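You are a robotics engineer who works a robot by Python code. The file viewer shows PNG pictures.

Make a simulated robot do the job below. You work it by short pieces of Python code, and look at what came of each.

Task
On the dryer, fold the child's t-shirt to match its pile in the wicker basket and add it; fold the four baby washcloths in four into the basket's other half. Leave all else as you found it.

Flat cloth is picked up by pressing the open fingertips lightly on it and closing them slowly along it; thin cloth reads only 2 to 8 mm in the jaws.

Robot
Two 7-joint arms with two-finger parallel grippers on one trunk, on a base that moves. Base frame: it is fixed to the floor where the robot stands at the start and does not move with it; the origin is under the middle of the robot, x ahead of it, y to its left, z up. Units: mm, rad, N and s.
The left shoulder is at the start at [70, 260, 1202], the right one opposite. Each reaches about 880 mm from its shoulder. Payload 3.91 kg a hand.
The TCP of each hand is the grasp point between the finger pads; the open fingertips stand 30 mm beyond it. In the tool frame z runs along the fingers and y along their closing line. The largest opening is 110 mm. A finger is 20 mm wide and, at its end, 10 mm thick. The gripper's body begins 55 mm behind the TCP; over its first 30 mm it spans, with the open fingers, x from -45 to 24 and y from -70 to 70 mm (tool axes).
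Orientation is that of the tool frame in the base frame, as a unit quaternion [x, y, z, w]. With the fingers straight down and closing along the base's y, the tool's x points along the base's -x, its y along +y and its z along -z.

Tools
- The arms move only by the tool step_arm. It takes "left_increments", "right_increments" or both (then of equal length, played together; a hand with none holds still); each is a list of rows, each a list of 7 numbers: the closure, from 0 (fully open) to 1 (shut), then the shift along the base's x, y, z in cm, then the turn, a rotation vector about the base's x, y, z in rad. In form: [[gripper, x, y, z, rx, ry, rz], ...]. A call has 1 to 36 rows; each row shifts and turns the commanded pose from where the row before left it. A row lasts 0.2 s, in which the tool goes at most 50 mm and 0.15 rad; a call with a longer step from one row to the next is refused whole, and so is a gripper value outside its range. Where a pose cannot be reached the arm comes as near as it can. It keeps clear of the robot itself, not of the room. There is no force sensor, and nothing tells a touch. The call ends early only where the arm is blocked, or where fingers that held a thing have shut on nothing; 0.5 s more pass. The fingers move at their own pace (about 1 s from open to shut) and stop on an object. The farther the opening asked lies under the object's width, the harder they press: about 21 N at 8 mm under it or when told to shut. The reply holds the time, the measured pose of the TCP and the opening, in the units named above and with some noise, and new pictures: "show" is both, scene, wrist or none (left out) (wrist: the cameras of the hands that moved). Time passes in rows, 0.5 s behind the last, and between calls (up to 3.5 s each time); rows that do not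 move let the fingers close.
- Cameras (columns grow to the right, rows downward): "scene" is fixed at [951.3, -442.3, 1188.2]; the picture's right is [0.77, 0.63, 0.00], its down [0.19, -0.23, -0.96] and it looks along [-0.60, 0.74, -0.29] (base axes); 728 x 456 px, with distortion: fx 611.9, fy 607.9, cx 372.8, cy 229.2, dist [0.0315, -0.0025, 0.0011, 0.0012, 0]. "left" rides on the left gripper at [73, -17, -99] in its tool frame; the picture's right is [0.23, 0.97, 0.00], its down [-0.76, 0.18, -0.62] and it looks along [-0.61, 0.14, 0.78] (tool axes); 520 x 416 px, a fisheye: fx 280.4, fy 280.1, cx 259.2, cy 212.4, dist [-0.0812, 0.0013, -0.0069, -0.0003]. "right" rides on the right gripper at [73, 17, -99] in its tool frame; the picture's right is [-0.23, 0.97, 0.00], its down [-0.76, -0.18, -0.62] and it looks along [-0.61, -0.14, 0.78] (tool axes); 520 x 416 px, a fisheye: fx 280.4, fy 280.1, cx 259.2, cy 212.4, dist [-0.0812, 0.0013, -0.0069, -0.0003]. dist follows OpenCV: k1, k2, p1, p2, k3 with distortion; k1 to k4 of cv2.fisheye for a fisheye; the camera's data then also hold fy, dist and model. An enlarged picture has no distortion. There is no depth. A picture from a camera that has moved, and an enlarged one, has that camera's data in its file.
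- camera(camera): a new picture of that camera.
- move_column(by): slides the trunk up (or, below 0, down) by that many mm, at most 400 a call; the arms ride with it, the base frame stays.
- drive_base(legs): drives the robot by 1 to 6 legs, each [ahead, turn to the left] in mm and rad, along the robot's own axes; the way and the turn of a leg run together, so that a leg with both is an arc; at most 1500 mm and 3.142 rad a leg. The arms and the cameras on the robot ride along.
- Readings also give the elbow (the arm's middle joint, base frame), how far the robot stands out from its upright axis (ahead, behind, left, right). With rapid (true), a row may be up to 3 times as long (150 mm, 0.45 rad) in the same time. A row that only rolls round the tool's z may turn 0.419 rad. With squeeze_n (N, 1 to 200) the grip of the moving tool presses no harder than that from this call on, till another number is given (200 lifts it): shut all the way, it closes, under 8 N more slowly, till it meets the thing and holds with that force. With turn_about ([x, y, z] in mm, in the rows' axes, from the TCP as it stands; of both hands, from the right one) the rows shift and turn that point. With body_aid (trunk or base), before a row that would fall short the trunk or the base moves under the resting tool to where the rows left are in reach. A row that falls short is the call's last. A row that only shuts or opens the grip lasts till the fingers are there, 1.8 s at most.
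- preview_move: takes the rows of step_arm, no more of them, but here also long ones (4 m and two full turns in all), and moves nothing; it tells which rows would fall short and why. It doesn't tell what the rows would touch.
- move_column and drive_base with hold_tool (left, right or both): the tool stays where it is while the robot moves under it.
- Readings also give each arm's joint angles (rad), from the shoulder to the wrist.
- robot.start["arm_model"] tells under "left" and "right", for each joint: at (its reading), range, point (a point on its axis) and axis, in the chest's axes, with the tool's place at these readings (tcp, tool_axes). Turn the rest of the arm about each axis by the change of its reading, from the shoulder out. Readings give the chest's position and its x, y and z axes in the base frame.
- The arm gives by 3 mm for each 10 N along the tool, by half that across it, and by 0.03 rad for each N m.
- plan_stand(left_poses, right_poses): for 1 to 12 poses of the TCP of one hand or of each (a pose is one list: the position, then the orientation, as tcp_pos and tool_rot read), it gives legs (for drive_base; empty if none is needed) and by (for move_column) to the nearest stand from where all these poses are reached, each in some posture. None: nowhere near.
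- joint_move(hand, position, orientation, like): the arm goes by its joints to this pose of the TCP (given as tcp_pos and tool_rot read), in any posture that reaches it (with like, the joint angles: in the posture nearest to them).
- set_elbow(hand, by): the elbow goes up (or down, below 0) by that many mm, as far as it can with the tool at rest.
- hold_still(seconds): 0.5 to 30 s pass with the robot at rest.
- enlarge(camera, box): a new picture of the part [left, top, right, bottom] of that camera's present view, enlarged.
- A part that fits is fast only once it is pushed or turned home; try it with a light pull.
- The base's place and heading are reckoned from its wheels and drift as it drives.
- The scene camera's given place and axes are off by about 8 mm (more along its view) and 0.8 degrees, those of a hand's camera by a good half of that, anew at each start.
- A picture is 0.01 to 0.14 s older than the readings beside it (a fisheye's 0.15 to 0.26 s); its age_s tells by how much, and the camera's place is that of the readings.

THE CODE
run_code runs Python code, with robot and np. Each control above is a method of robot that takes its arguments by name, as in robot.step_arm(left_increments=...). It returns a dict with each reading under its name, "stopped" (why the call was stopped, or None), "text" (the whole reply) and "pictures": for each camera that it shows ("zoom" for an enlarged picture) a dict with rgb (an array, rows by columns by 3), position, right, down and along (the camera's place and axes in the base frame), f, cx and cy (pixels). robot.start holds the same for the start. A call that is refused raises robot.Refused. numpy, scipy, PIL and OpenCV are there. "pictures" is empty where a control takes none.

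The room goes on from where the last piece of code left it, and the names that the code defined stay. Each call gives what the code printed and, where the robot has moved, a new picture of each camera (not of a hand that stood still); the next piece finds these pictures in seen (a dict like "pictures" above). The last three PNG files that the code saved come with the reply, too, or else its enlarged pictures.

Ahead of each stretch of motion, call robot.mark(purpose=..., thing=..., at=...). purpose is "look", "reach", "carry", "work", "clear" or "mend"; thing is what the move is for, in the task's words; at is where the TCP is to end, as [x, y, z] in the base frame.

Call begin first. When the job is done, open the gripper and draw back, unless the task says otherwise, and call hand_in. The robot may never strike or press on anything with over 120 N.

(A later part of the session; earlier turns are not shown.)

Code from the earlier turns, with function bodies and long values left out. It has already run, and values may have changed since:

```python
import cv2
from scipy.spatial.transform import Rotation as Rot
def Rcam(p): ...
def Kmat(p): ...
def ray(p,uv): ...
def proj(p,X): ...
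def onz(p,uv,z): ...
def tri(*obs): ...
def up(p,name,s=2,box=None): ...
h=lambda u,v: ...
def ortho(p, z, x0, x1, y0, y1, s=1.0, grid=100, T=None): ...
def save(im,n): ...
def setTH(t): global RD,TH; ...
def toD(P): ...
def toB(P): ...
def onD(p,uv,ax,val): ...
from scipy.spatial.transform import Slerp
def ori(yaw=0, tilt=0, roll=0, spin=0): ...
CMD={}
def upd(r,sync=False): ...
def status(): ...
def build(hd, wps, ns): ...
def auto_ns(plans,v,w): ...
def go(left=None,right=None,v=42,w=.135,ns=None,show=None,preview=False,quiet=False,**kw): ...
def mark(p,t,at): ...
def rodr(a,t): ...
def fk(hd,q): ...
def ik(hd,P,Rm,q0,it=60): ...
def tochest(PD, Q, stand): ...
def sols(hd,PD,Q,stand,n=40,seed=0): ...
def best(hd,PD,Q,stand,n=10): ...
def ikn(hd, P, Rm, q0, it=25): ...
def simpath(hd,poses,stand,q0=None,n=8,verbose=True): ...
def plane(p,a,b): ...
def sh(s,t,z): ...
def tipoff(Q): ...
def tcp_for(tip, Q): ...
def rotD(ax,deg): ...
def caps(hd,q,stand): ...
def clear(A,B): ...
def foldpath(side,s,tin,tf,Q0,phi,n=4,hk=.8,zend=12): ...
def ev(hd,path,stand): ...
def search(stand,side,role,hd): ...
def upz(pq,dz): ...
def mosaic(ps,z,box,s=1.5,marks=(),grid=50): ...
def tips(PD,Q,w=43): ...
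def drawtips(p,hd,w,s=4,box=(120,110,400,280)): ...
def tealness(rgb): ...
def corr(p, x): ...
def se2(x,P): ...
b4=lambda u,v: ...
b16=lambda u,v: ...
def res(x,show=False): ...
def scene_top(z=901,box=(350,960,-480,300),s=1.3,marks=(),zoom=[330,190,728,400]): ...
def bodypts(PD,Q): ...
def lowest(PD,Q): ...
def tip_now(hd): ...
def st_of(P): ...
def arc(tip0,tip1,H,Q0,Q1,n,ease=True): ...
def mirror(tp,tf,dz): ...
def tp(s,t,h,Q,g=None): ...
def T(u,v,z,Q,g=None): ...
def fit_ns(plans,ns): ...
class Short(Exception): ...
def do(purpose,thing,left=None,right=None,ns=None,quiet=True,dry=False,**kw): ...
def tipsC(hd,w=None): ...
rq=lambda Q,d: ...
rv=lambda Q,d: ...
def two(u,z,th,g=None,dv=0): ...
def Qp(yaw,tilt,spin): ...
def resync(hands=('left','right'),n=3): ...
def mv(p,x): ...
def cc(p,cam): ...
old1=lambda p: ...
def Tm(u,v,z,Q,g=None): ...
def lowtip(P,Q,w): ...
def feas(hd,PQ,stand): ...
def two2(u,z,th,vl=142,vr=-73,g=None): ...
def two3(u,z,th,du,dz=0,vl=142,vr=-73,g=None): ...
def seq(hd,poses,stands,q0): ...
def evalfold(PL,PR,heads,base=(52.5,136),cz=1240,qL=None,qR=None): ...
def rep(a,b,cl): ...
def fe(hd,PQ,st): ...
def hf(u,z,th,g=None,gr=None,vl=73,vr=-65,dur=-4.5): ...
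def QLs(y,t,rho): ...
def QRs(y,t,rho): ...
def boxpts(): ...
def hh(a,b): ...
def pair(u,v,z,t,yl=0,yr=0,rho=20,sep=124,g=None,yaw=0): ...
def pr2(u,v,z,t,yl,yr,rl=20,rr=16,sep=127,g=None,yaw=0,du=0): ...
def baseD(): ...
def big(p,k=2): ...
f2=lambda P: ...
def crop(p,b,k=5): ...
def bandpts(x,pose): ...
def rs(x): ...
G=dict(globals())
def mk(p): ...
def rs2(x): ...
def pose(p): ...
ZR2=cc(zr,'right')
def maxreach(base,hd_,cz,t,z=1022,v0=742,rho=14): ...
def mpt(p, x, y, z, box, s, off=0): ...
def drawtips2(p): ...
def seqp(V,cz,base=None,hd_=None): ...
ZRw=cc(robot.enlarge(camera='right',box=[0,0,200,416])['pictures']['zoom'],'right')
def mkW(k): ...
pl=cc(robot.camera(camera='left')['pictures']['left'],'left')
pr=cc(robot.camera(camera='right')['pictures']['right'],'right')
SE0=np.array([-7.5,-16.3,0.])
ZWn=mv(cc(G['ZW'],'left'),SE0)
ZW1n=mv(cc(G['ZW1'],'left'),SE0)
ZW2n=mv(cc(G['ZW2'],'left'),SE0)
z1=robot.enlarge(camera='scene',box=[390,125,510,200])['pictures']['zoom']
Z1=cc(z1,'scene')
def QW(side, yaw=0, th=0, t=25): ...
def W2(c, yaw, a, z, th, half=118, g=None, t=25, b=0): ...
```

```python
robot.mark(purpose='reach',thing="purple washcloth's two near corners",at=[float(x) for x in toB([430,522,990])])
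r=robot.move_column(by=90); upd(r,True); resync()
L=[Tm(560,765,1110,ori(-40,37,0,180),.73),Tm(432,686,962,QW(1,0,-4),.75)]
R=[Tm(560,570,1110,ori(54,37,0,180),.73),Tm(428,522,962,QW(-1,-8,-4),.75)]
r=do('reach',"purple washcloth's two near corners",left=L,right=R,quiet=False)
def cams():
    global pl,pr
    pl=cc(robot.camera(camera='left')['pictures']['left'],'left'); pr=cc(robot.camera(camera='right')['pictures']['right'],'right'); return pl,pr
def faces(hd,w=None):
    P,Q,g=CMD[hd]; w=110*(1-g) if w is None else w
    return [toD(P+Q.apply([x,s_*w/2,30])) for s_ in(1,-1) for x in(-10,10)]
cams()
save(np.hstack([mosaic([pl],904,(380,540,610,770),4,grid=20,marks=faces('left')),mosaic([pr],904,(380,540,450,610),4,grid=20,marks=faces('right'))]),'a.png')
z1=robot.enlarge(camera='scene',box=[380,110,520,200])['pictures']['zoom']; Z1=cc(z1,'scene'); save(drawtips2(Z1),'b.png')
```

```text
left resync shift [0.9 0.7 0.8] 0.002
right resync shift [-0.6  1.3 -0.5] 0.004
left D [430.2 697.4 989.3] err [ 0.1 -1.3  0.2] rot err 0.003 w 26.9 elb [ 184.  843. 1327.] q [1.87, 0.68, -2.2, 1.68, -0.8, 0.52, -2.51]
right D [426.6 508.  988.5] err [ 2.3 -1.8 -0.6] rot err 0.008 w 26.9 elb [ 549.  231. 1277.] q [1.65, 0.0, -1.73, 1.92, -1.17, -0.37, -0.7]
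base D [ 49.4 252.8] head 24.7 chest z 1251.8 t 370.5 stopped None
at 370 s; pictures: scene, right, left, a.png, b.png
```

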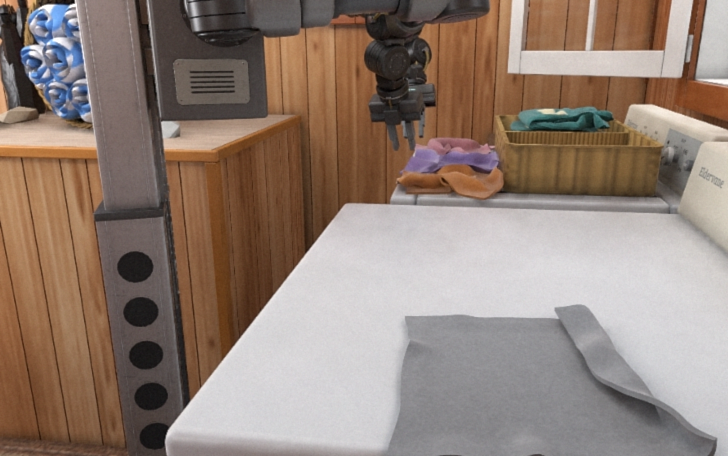

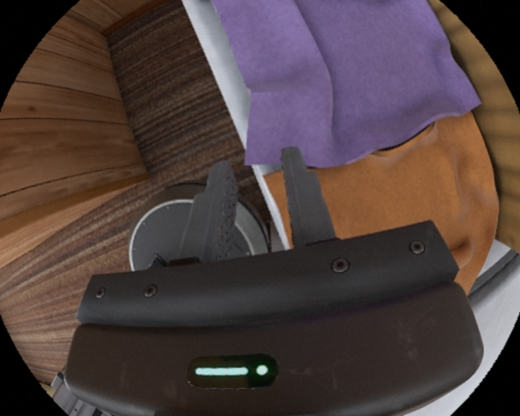

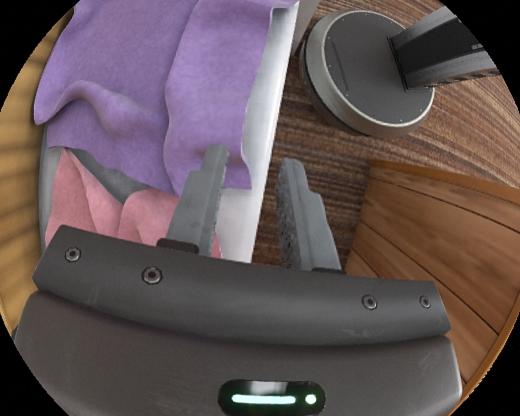

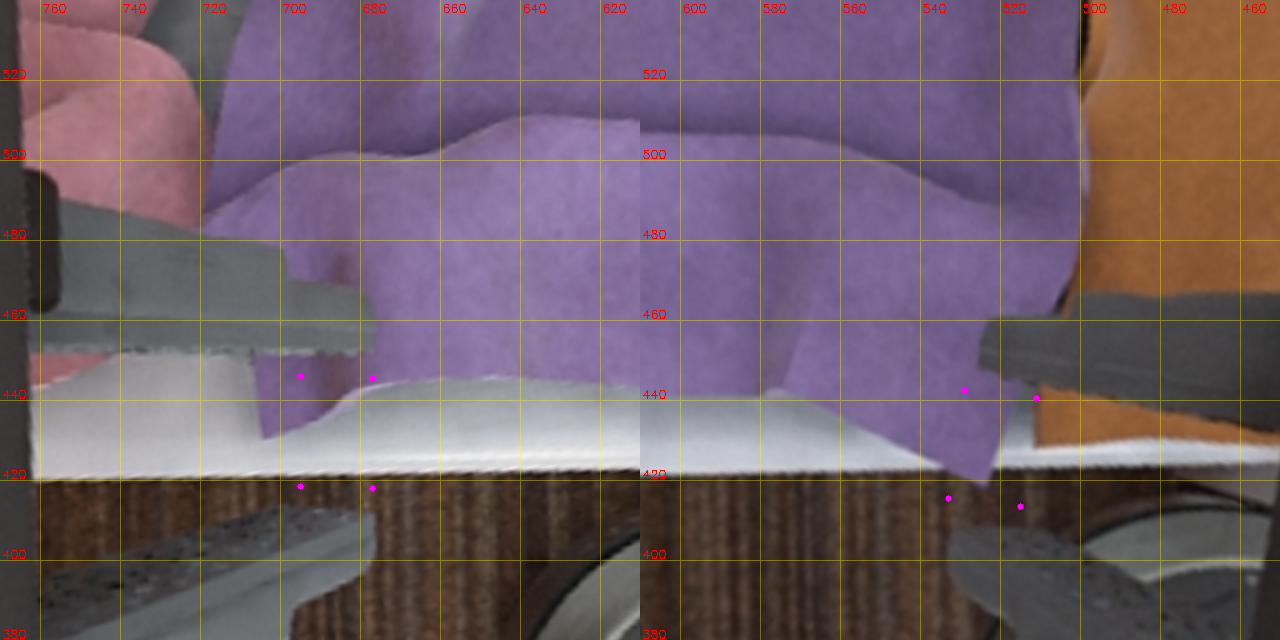

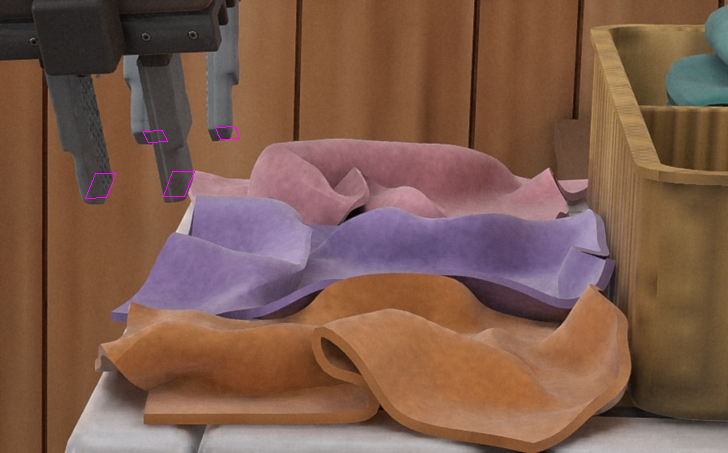

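```python
def pinch(thing,left=None,right=None,nclose=6,hover=18,shift=None,quiet=False):
    # each: (u,v,z of the fingertips' middle, Q, g, inward unit vector)
    P={k:x for k,x in(('left',left),('right',right)) if x is not None}
    do('reach',thing,ns=[2,2],**{k:[Tm(x[0],x[1],x[2]+hover,x[3],x[4]),Tm(x[0],x[1],x[2],x[3],x[4])] for k,x in P.items()})
    def e(x):
        s_=(110*(1-x[4])-8)/2 if shift is None else shift
        return Tm(x[0]+x[5][0]*s_,x[1]+x[5][1]*s_,x[2]+(x[5][2] if len(x[5])>2 else 0),x[3],1.)
    return do('reach',thing,ns=[nclose,2],quiet=quiet,**{k:[e(x),e(x)] for k,x in P.items()})
r=pinch("purple washcloth's two near corners",left=(439,692,904,QW(1,0,-5),.755,(1,0)),right=(426.5,533,904,QW(-1,-10,-3),.755,(.98,-.17)))
z1=robot.enlarge(camera='scene',box=[380,120,500,200])['pictures']['zoom']; Z1=cc(z1,'scene'); save(z1['rgb'],'b.png')
```

```text
left D [445.  702.4 933.6] err [-1.1 -2.2  2.5] rot err 0.009 w 4.7 elb [ 206.  838. 1290.] q [1.75, 0.64, -2.21, 1.56, -0.73, 0.48, -2.58]
right D [431.9 518.  933.5] err [-0.3 -1.2  2.3] rot err 0.008 w 2.3 elb [ 548.  234. 1230.] q [1.53, -0.01, -1.8, 1.81, -1.09, -0.45, -0.81]
base D [ 49.4 252.8] head 24.7 chest z 1251.8 t 378.4 stopped None
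at 378 s; pictures: scene, right, left, b.png
```

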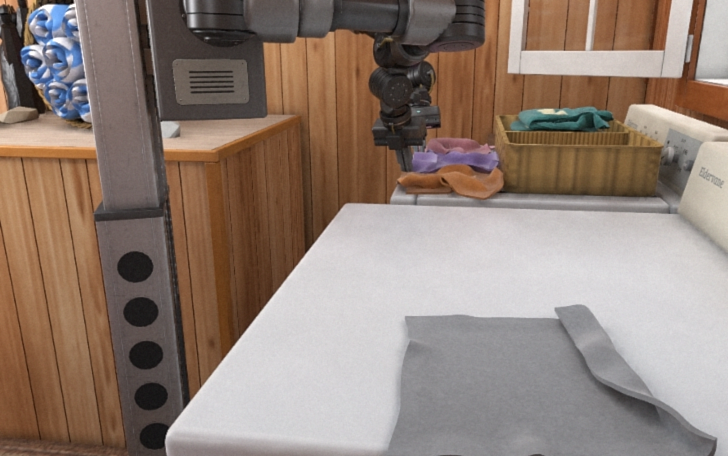

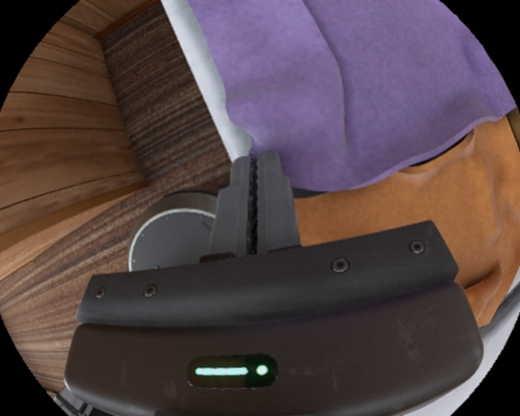

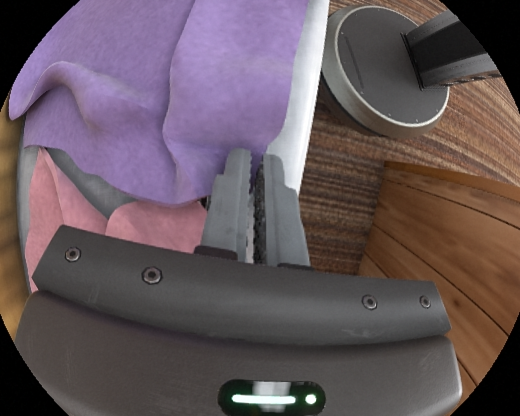

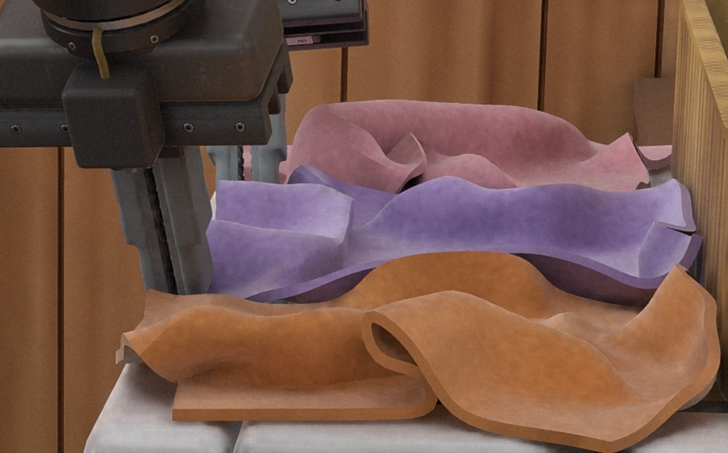

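```python
W=[W2((455,610),-3,0,960,-3,half=88),W2((490,595),2,0,1075,-2,half=103),W2((515,545),11,0,1180,0,half=108),W2((528,456),24.7,0,1205,0,half=108)]
r=do('carry',"purple washcloth to the dryer",left=[w[0] for w in W],right=[w[1] for w in W],ns=[2,3,3,3],quiet=False)
z1=robot.enlarge(camera='scene',box=[330,0,630,210])['pictures']['zoom']; Z1=cc(z1,'scene'); save(z1['rgb'],'b.png')
```

```text
left D [ 477.5  564.1 1232.6] err [-0.1 -1.5  0.4] rot err 0.003 w 2.7 elb [ 203.  774. 1448.] q [2.19, 0.48, -1.81, 1.72, -1.04, 0.65, -1.67]
right D [ 579.7  345.8 1231.7] err [ 1.3 -0.5 -0.5] rot err 0.006 w 2.3 elb [ 556.    7. 1422.] q [2.11, 0.56, -1.67, 1.72, -1.22, 0.62, -1.78]
base D [ 49.5 252.9] head 24.7 chest z 1251.1 t 381.4 stopped None
at 381 s; pictures: scene, right, left, b.png
```

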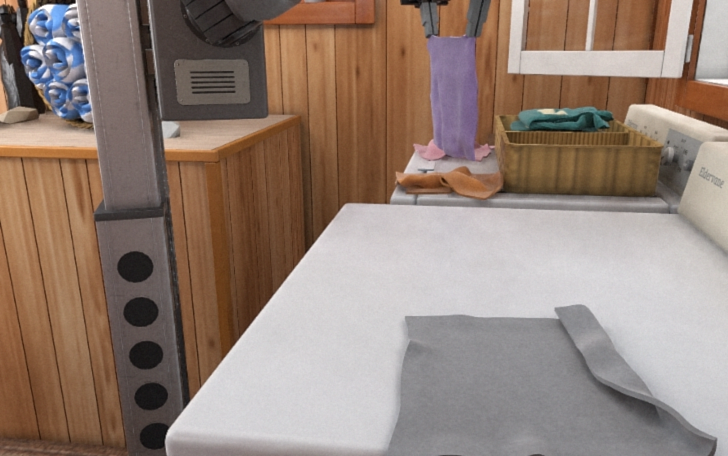

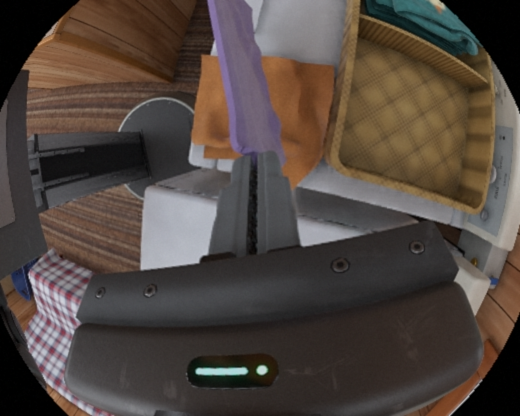

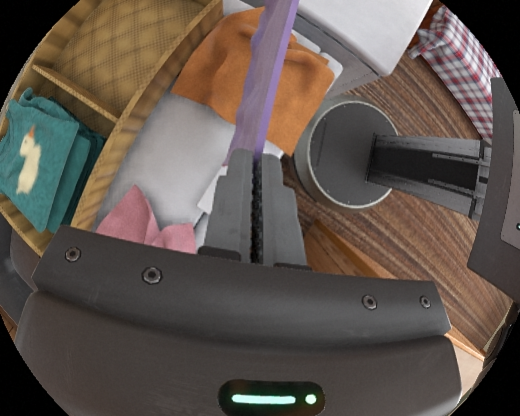

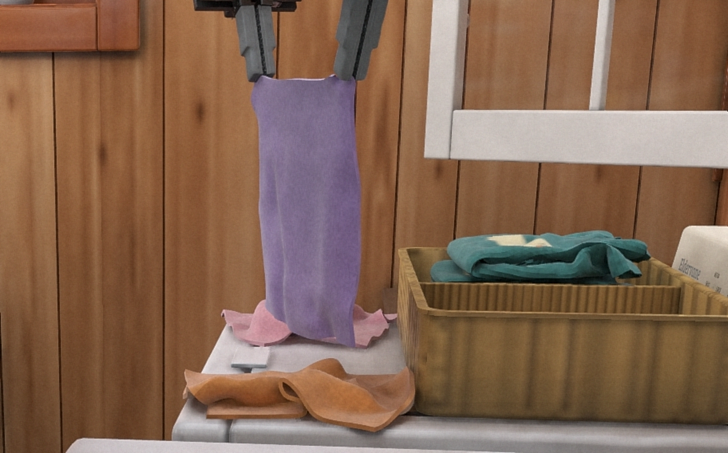

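```python
status(); cams()
zs=robot.enlarge(camera='scene',box=[390,20,520,170])['pictures']['zoom']; Zs=cc(zs,'scene'); save(drawtips2(Zs),'a.png')
def onplane(p,uv,c,yaw):
    n=np.array([np.cos(np.radians(yaw)),np.sin(np.radians(yaw)),0]); d=toD(ray(p,uv)); o=toD(p['position']); t=((np.r_[c,0]-o)@n)/(d@n); P=o+d*t[:,None]
    return np.c_[(P[:,:2]-c)@np.array([-n[1],n[0]]),P[:,2]]
print(onplane(Z1,[[354,348],[266,308],[253,95],[357,82],[300,78]],np.array([528,456.]),24.7).round())
zl=robot.enlarge(camera='left',box=[190,0,340,190])['pictures']['zoom']; zr=robot.enlarge(camera='right',box=[170,0,320,190])['pictures']['zoom']
save(np.hstack([zl['rgb'],zr['rgb']]),'b.png')
```

```text
left D [ 477.5  564.1 1232.6] err [-0.1 -1.5  0.4] rot err 0.003 w 2.7 elb [ 203.  774. 1448.] q [2.19, 0.48, -1.81, 1.72, -1.04, 0.65, -1.67]
right D [ 579.7  345.8 1231.7] err [ 1.3 -0.5 -0.5] rot err 0.006 w 2.3 elb [ 556.    7. 1422.] q [2.11, 0.56, -1.67, 1.72, -1.22, 0.62, -1.78]
base D [ 49.5 252.9] head 24.7 chest z 1251.1 t 381.4 stopped None
[[-149.  969.]
 [  86.  970.]
 [ 142. 1187.]
 [-131. 1196.]
 [   6. 1202.]]
at 385 s; pictures: a.png, b.png
```

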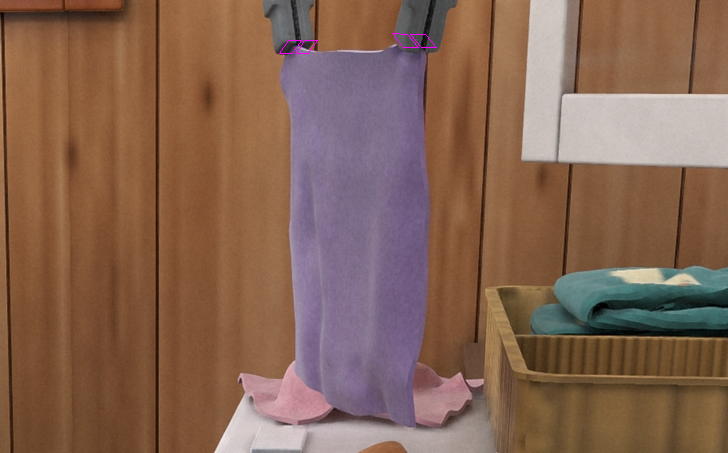

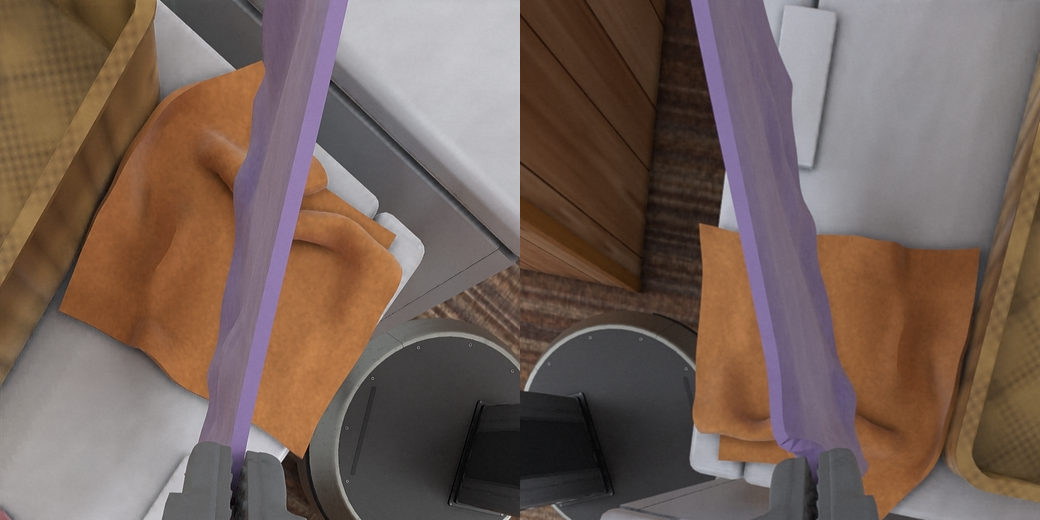

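```python
robot.mark(purpose='carry',thing="purple washcloth to the dryer",at=[float(x) for x in toB([545,85,1230])])
r=robot.drive_base(legs=[[0,float(np.radians(-17-baseD()[2]))]]); upd(r,True); print(r['stopped'],np.round(baseD(),1)); resync()
def workframe():
    u,v,h_=baseD(); e=np.array([np.cos(np.radians(h_)),np.sin(np.radians(h_))]); n=np.array([-e[1],e[0]]); return np.array([u,v])+545*e-20*n,h_
WC,WY=workframe(); print(WC,WY)
def ab(P):
    e=np.array([np.cos(np.radians(WY)),np.sin(np.radians(WY))]); n=np.array([-e[1],e[0]]); P=np.atleast_2d(P)[:,:2]-WC; return np.c_[P@e,P@n]
def uv_(a,b):
    e=np.array([np.cos(np.radians(WY)),np.sin(np.radians(WY))]); n=np.array([-e[1],e[0]]); return WC+a*e+b*n
def wmos(ps,z,box=(-130,130,-180,180),s=2.2,marks=(),grid=20):
    ims=[]; H=int((box[1]-box[0])*s); Wd=int((box[3]-box[2])*s)
    A,B=np.meshgrid(box[1]-np.arange(H)/s,box[3]-np.arange(Wd)/s,indexing='ij')
    e=np.array([np.cos(np.radians(WY)),np.sin(np.radians(WY))]); n=np.array([-e[1],e[0]])
    P=np.c_[WC+A.reshape(-1,1)*e+B.reshape(-1,1)*n,np.full(A.size,z)]
    for p in ps:
        m=proj(p,toB(P)).reshape(H,Wd,2).astype(np.float32); im=cv2.remap(p['rgb'],m[...,0],m[...,1],cv2.INTER_CUBIC); ov=im.copy()
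        for a in range(int(np.ceil(box[0]/grid))*grid,box[1],grid):
            y=int((box[1]-a)*s); cv2.line(ov,(0,y),(Wd,y),(255,255,0),1); cv2.putText(im,str(a),(1,y-2),0,.38,(255,0,0),1); cv2.putText(ov,str(a),(1,y-2),0,.38,(255,0,0),1)
        for b in range(int(np.ceil(box[2]/grid))*grid,box[3],grid):
            x=int((box[3]-b)*s); cv2.line(ov,(x,0),(x,H),(255,255,0),1); cv2.putText(im,str(b),(x+1,10),0,.38,(255,0,0),1); cv2.putText(ov,str(b),(x+1,10),0,.38,(255,0,0),1)
        im=cv2.addWeighted(im,.7,ov,.3,0)
        for mk_ in marks:
            q=ab(mk_)[0]; cv2.circle(im,(int(round((box[3]-q[1])*s)),int(round((box[1]-q[0])*s))),3,(255,0,255),-1)
        ims.append(im)
    return np.hstack(ims)
W=[W2(WC,WY,-72,1152,0,107),W2(WC,WY,-48,1124,0,107),W2(WC,WY,20,1066,2,107),W2(WC,WY,82,1008,4,107)]
r=do('work',"purple washcloth: lay out and fold in half",left=[w[0] for w in W],right=[w[1] for w in W],ns=[3,2,3,3],quiet=False)
cams(); save(wmos([pl,pr],903),'a.png')
z1=robot.enlarge(camera='scene',box=[340,100,620,290])['pictures']['zoom']; Z1=cc(z1,'scene'); save(z1['rgb'],'b.png')
```

```text
None [ 50.  254.2 -17.8]
left resync shift [0.9 0.1 0.6] 0.001
right resync shift [-0.9  1.7 -0.7] 0.003
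[562.9  68.7] -17.780336948095723
left D [ 678.  158. 1035.] err [-1.3  0.9 -0.1] rot err 0.002 w 2.7 elb [ 564.  445. 1324.] q [1.8, 0.29, -2.01, 1.22, -0.91, 0.62, -2.01]
right D [ 606.   -71.2 1036.8] err [-0.2 -0.4  1.7] rot err 0.004 w 2.3 elb [ 344. -227. 1309.] q [1.76, 0.36, -1.89, 1.2, -1.07, 0.57, -2.15]
base D [ 50.  254.2] head -17.8 chest z 1251.1 t 390.9 stopped None
at 391 s; pictures: scene, right, left, a.png, b.png
```

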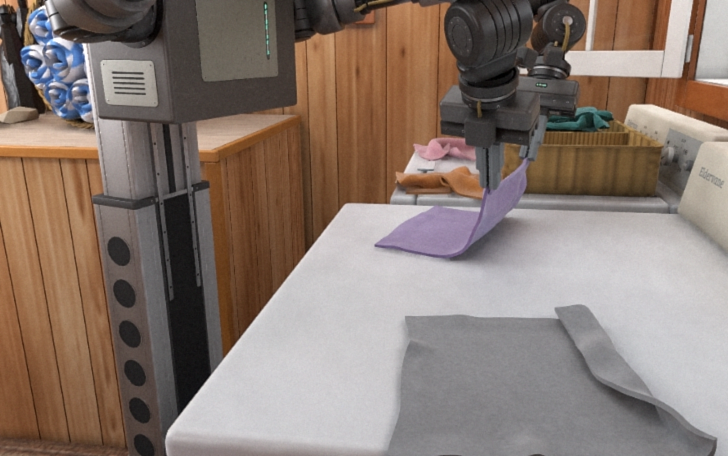

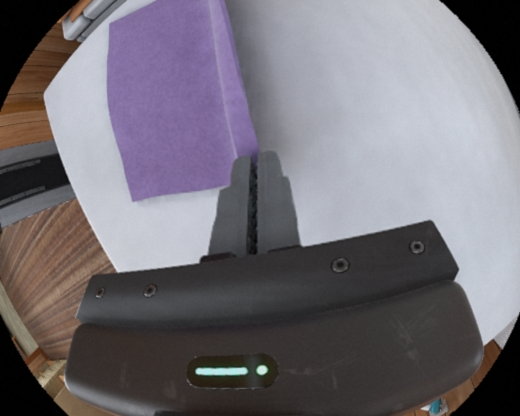

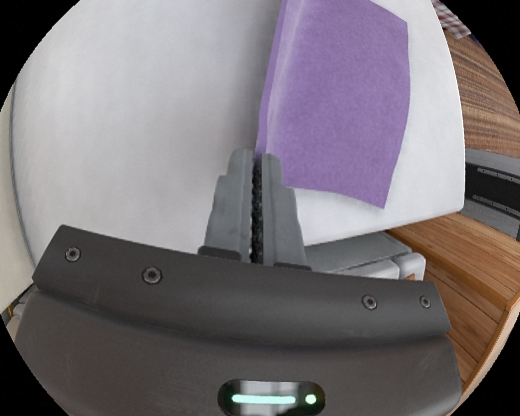

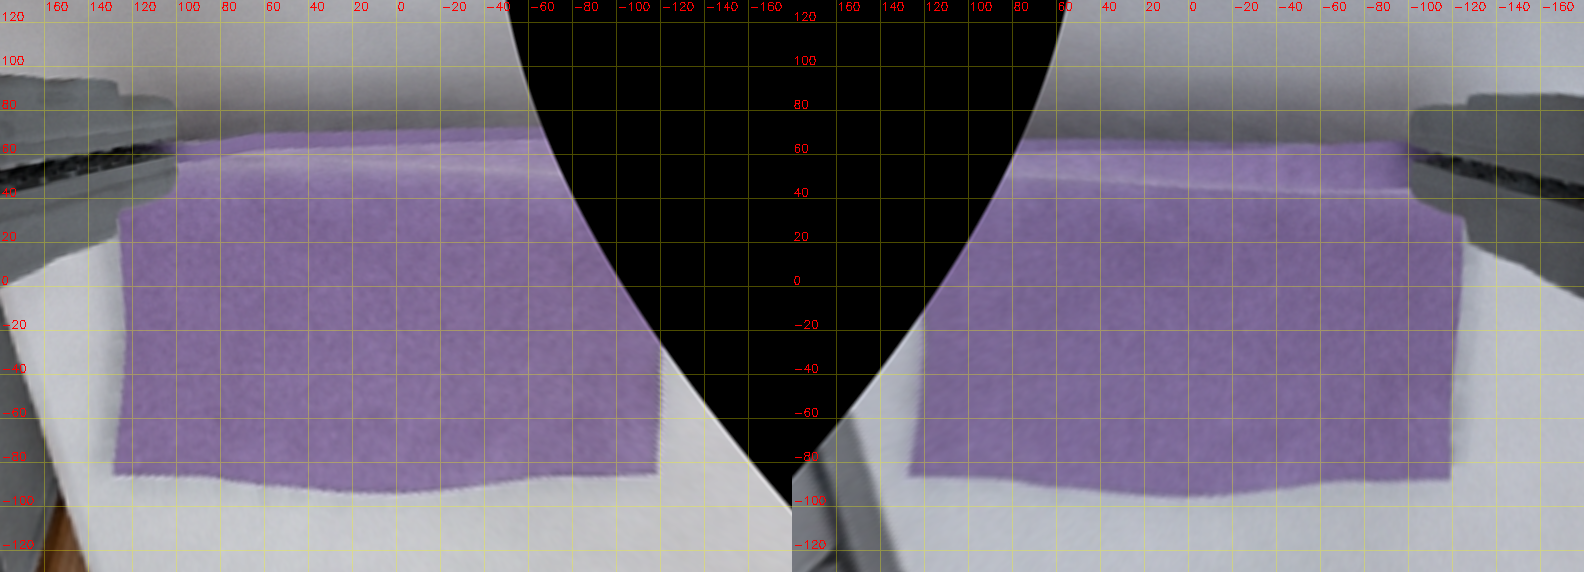

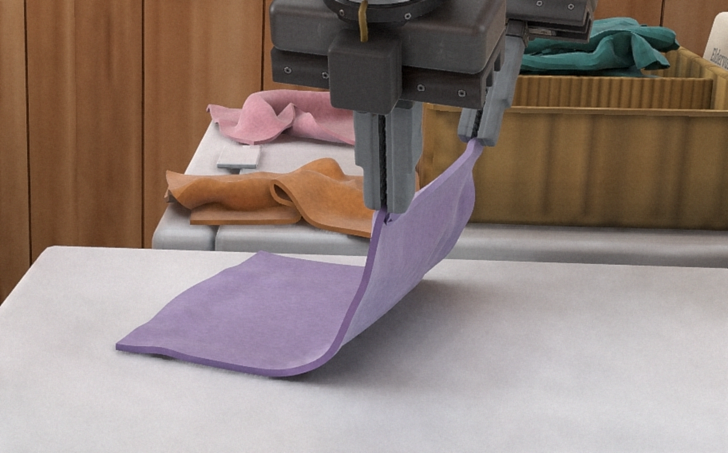

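```python
W=[W2(WC,WY,40,1003,-3,107,b=2),W2(WC,WY,-5,989,-10,107,b=3),W2(WC,WY,-46,957,-18,107,b=4),W2(WC,WY,-68,930,-24,107,b=4),W2(WC,WY,-76,916,-26,107,b=4)]
print([round(lowest(*w[0][:2])) for w in W],lowtip(*W[-1][0][:2],3))
r=do('work',"purple washcloth: fold in half",left=[w[0] for w in W],right=[w[1] for w in W],ns=[1,2,2,1,1],quiet=False)
cams(); save(wmos([pl,pr],906),'a.png')
z1=robot.enlarge(camera='scene',box=[340,150,540,280])['pictures']['zoom']; Z1=cc(z1,'scene'); save(z1['rgb'],'b.png')
```

```text
[1057, 1034, 991, 955, 937] 909.2350710322141
left D [516.3 214.7 939.8] err [-0.6  1.3 -0.6] rot err 0.006 w 2.7 elb [ 564.  558. 1234.] q [1.56, 0.59, -1.96, 2.25, -0.73, -0.65, -1.87]
right D [445.3 -15.1 941.6] err [ 1.5 -0.5  1.2] rot err 0.003 w 2.3 elb [ 256. -322. 1208.] q [1.46, 0.71, -1.8, 2.26, -0.83, -0.62, -1.95]
base D [ 50.  254.2] head -17.8 chest z 1250.1 t 392.8 stopped None
at 393 s; pictures: scene, right, left, a.png, b.png
```

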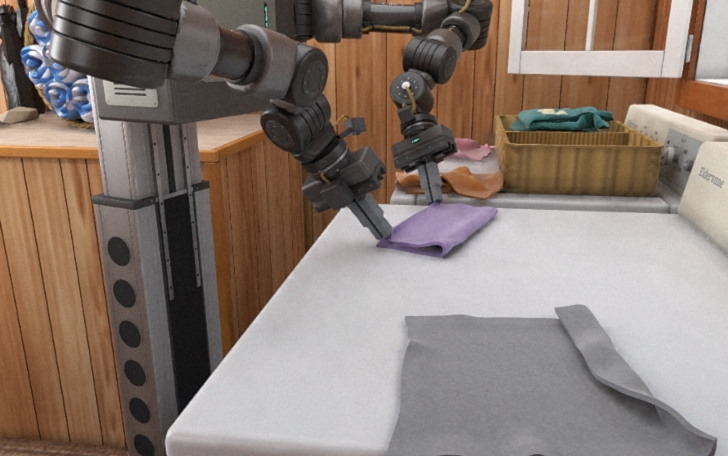

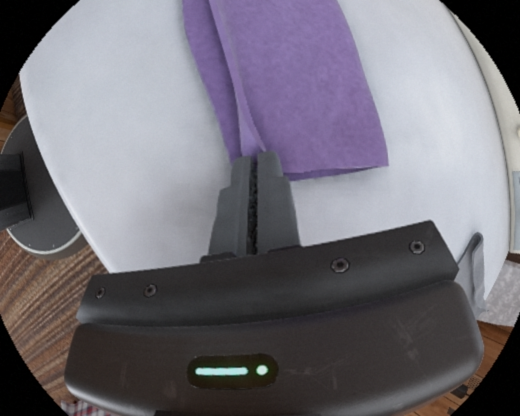

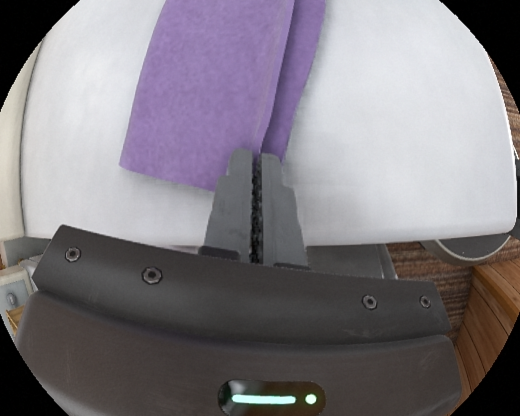

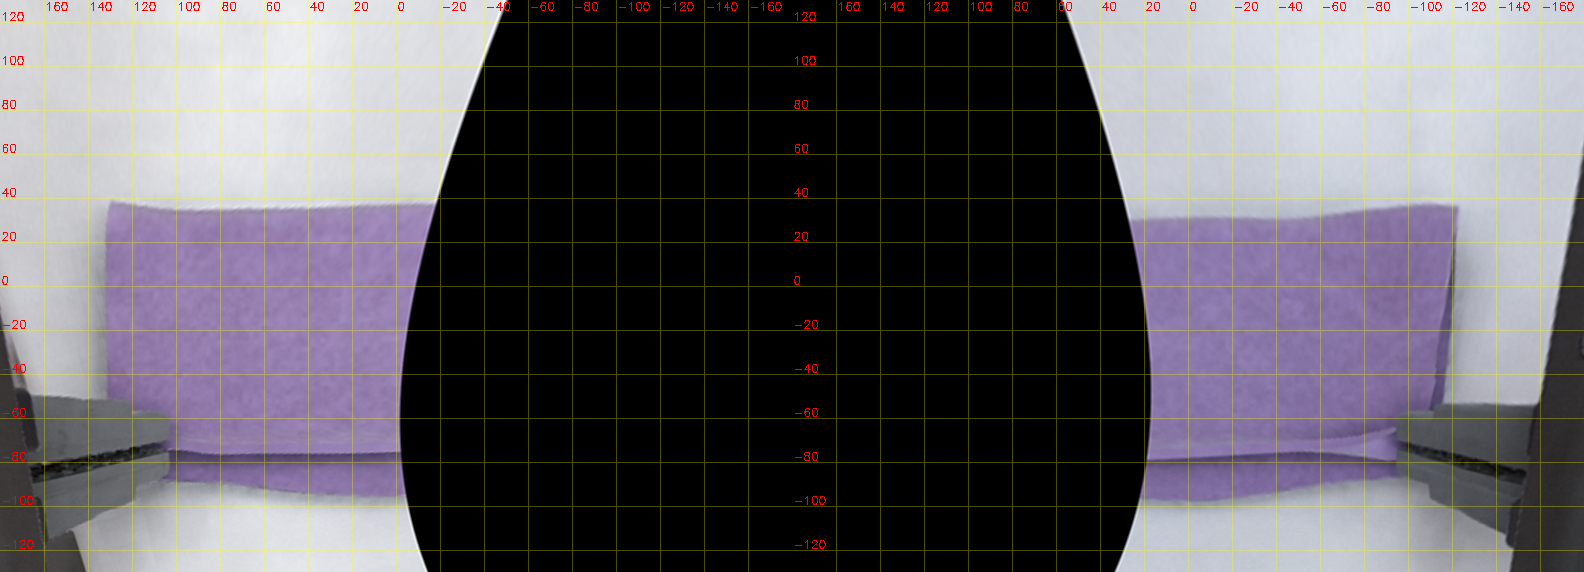

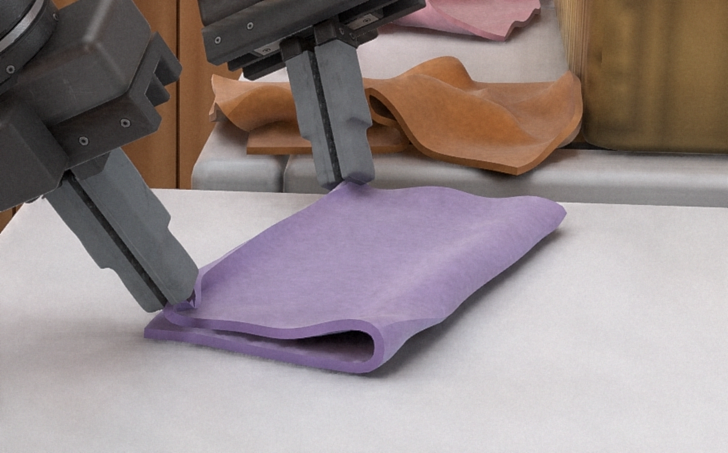

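```python
def QF(roll=0,tilt=8,dy=0): return Rot.from_euler('z',np.radians(WY+dy))*rq(ori(0,tilt,0,180),roll)
def P3(a,b,z,Q,g=None): return Tm(*uv_(a,b),z,Q,g)
w1=W2(WC,WY,-84,915,-26,107,g=.80,b=4); w2=W2(WC,WY,-96,945,-20,112,g=.78,b=4)
sr_=Slerp([0,1],Rot.concatenate([QW(-1,WY,-20),QF(-4)]))
L=[w1[0],w2[0],P3(-70,215,1005,QW(1,WY,-8),.74),P3(-60,290,1030,QW(1,WY,-4),.70)]
R=[w1[1],w2[1],P3(-65,0,985,sr_(.55),.74),P3(-28,120,955,QF(-4),.73)]
seqp(list(zip(L,R)),1250)
r=do('reach',"purple washcloth's left end",left=L,right=R,ns=[3,2,6,5],quiet=False)
cams(); save(wmos([pr,pl],906,marks=faces('right')),'a.png')
z1=robot.enlarge(camera='scene',box=[340,150,540,280])['pictures']['zoom']; Z1=cc(z1,'scene'); save(z1['rgb'],'b.png')
```

```text
L err [0 0 0 0] mar [0.2 0.2 0.2 0.4] | R err [0 0 0 0] mar [0.2 0.2 0.2 0. ] | clr [140 150 122  72]
  hh [155, 165, 120, 101] low [936, 976, 1041, 1028]
left D [ 595.4  376.8 1056.4] err [-0.9  1.  -0.7] rot err 0.002 w 31.6 elb [ 494.  698. 1329.] q [1.96, 0.98, -1.97, 2.01, -0.99, 0.33, -2.05]
right D [570.4 194.5 985.4] err [ 0.9 -0.3  0.8] rot err 0.005 w 30.4 elb [ 404.   40. 1315.] q [1.8, -0.38, -1.98, 1.19, -1.26, 0.24, -0.0]
base D [ 50.  254.2] head -17.8 chest z 1251.2 t 397.6 stopped None
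at 398 s; pictures: scene, right, left, a.png, b.png
```

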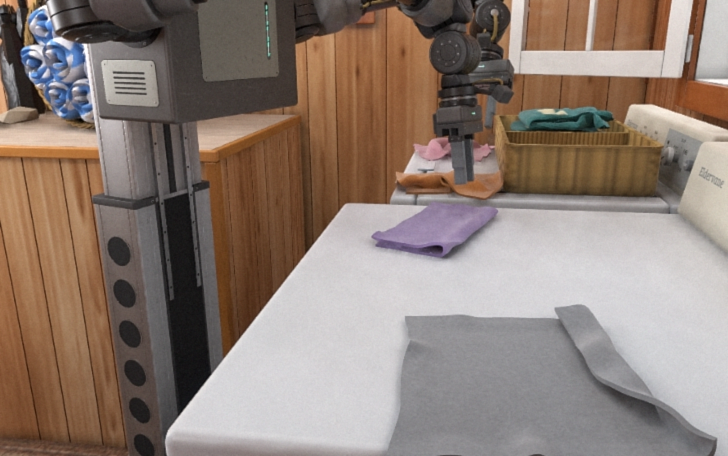

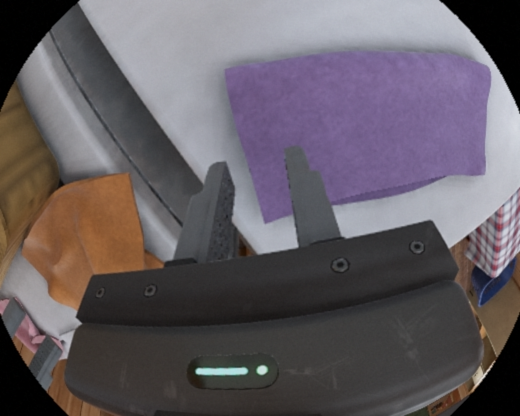

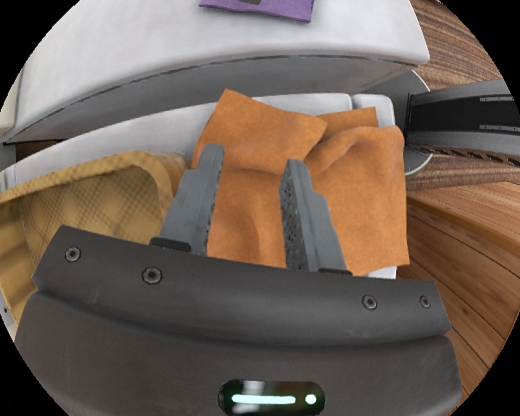

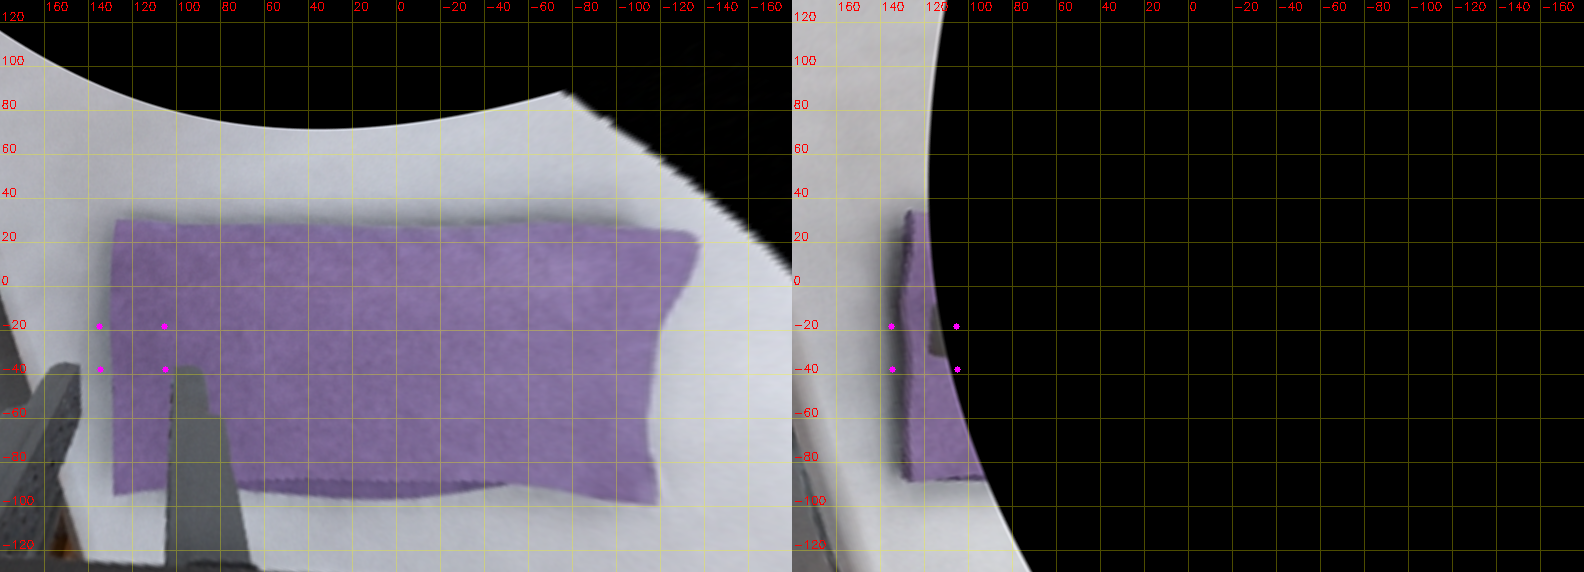

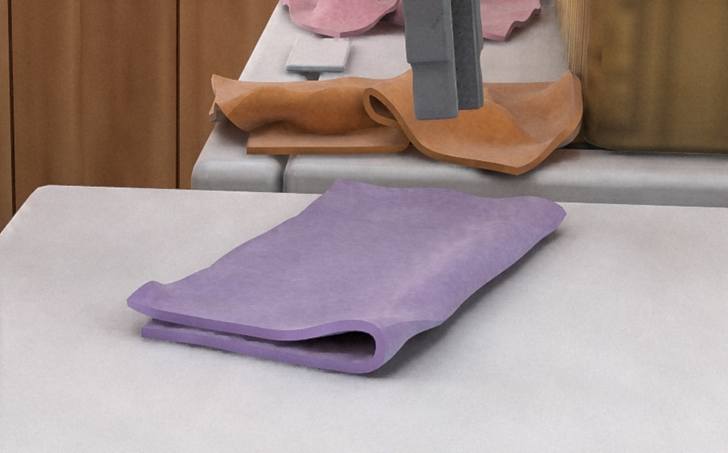

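```python
st=(*baseD(),1251)
for t in(8,16,24,30):
    print(t,[(dy,round(fe('right',P3(-28,119,905,QF(-9,t,dy)),st),2)) for dy in(0,8,16)],[round(lowest(*P3(-28,-100,920,QF(r_,t))[:2])) for r_ in(20,30)])
print(robot.preview_move(right_increments=build('right',[P3(-28,119,922,QF(-9,22,6),.74),P3(-28,119,905,QF(-9,22,6),.74)],[3,2])[0])['text'])
```

```text
8 [(0, -1), (8, -1), (16, np.float64(0.0))] [969, 952]
16 [(0, -1), (8, np.float64(0.0)), (16, np.float64(0.01))] [961, 945]
24 [(0, -1), (8, np.float64(0.0)), (16, np.float64(0.03))] [952, 936]
30 [(0, -1), (8, np.float64(0.0)), (16, np.float64(0.03))] [944, 929]
every row is in reach
at 398 s; pictures: scene
```

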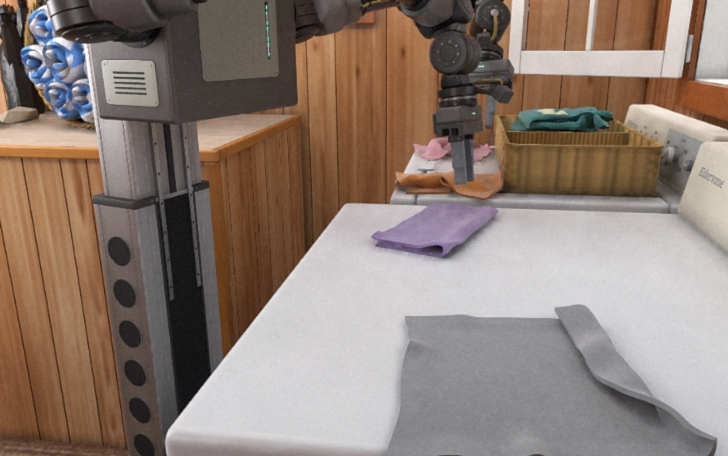

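```python
Qe=QF(-8,19,6); nW=np.array([-np.sin(np.radians(WY)),np.cos(np.radians(WY))]); eW=np.array([nW[1],-nW[0]])
r=pinch("purple washcloth's left end",right=(*uv_(-26,119),905.8,Qe,.74,-nW))
R=[P3(-27,95,945,QF(0,17,5)),P3(-28,55,980,QF(7,15,3)),P3(-29,5,992,QF(13,14,1))]
r=do('work',"purple washcloth: fold in four",right=R,ns=[2,2,2],quiet=False)
z1=robot.enlarge(camera='scene',box=[340,120,560,280])['pictures']['zoom']; Z1=cc(z1,'scene'); save(z1['rgb'],'b.png')
cams(); save(wmos([pr],906),'a.png')
```

```text
left D [ 595.   377.1 1056.7] err [-1.4  1.3 -0.4] rot err 0.002 w 31.6 elb [ 494.  698. 1328.] q [1.96, 0.98, -1.97, 2.01, -0.99, 0.33, -2.05]
right D [563.2 187.1 936.8] err [0.6 1.1 2.9] rot err 0.004 w 7.8 elb [ 409.   41. 1284.] q [1.71, -0.39, -2.03, 1.33, -1.26, -0.08, 0.04]
base D [ 50.  254.2] head -17.8 chest z 1249.9 t 405.5 stopped None
left D [ 595.3  376.2 1056.7] err [-1.1  0.4 -0.4] rot err 0.002 w 31.6 elb [ 494.  698. 1328.] q [1.96, 0.98, -1.97, 2.01, -0.99, 0.33, -2.05]
right D [ 528.8   77.3 1021.6] err [ 0.8 -0.8  1.2] rot err 0.006 w 4.3 elb [ 373. -173. 1325.] q [1.79, 0.2, -1.79, 1.87, -1.14, -0.11, 0.1]
base D [ 50.  254.2] head -17.8 chest z 1249.9 t 407.2 stopped None
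at 407 s; pictures: scene, right, b.png, a.png
```

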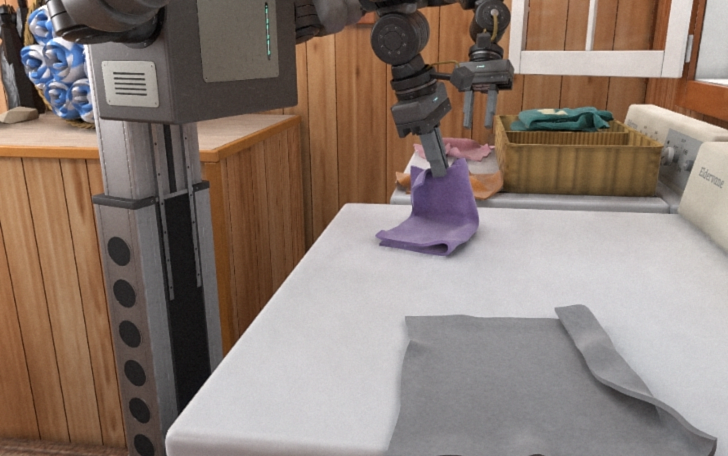

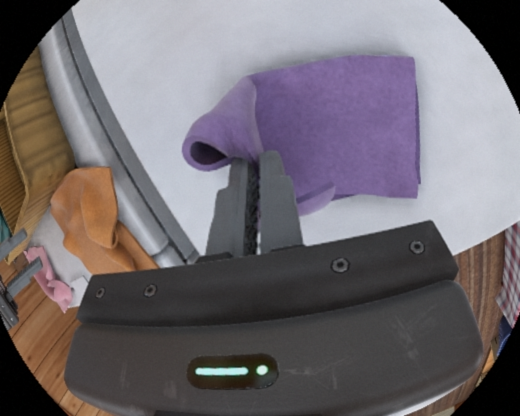

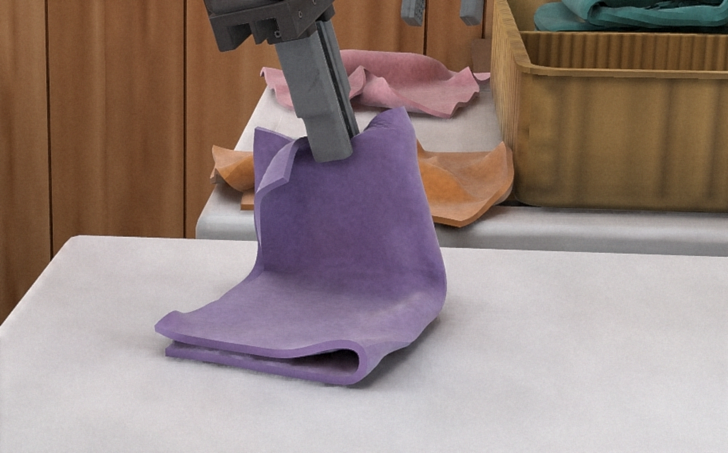

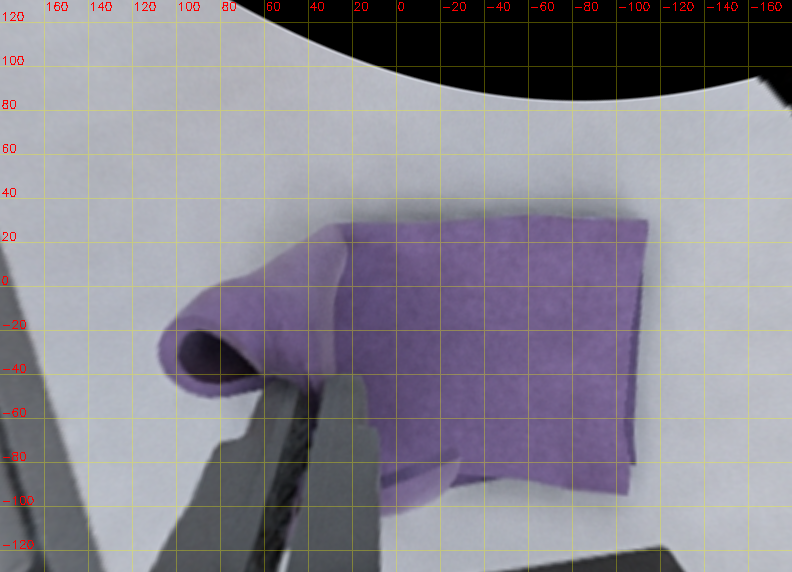

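```python
R=[P3(-29,-42,978,QF(20,13,-2)),P3(-30,-78,948,QF(27,12,-5)),P3(-30,-94,923,QF(32,12,-6))]
print([round(lowest(*w[:2])) for w in R])
r=do('work',"purple washcloth: fold in four",right=R,ns=[2,2,2],quiet=False)
z1=robot.enlarge(camera='scene',box=[340,150,540,280])['pictures']['zoom']; Z1=cc(z1,'scene'); save(z1['rgb'],'b.png')
cams(); save(wmos([pr],912),'a.png')
```

```text
[1022, 982, 948]
left D [ 595.5  376.7 1056.5] err [-0.9  0.9 -0.6] rot err 0.002 w 31.6 elb [ 494.  698. 1329.] q [1.96, 0.98, -1.97, 2.01, -0.99, 0.33, -2.05]
right D [494.3 -22.9 949.6] err [0.6 0.4 1.7] rot err 0.004 w 4.3 elb [ 263. -317. 1226.] q [1.51, 0.69, -1.8, 2.02, -0.76, -0.27, -0.21]
base D [ 50.  254.2] head -17.8 chest z 1251.1 t 410.0 stopped None
at 410 s; pictures: scene, right, b.png, a.png
```

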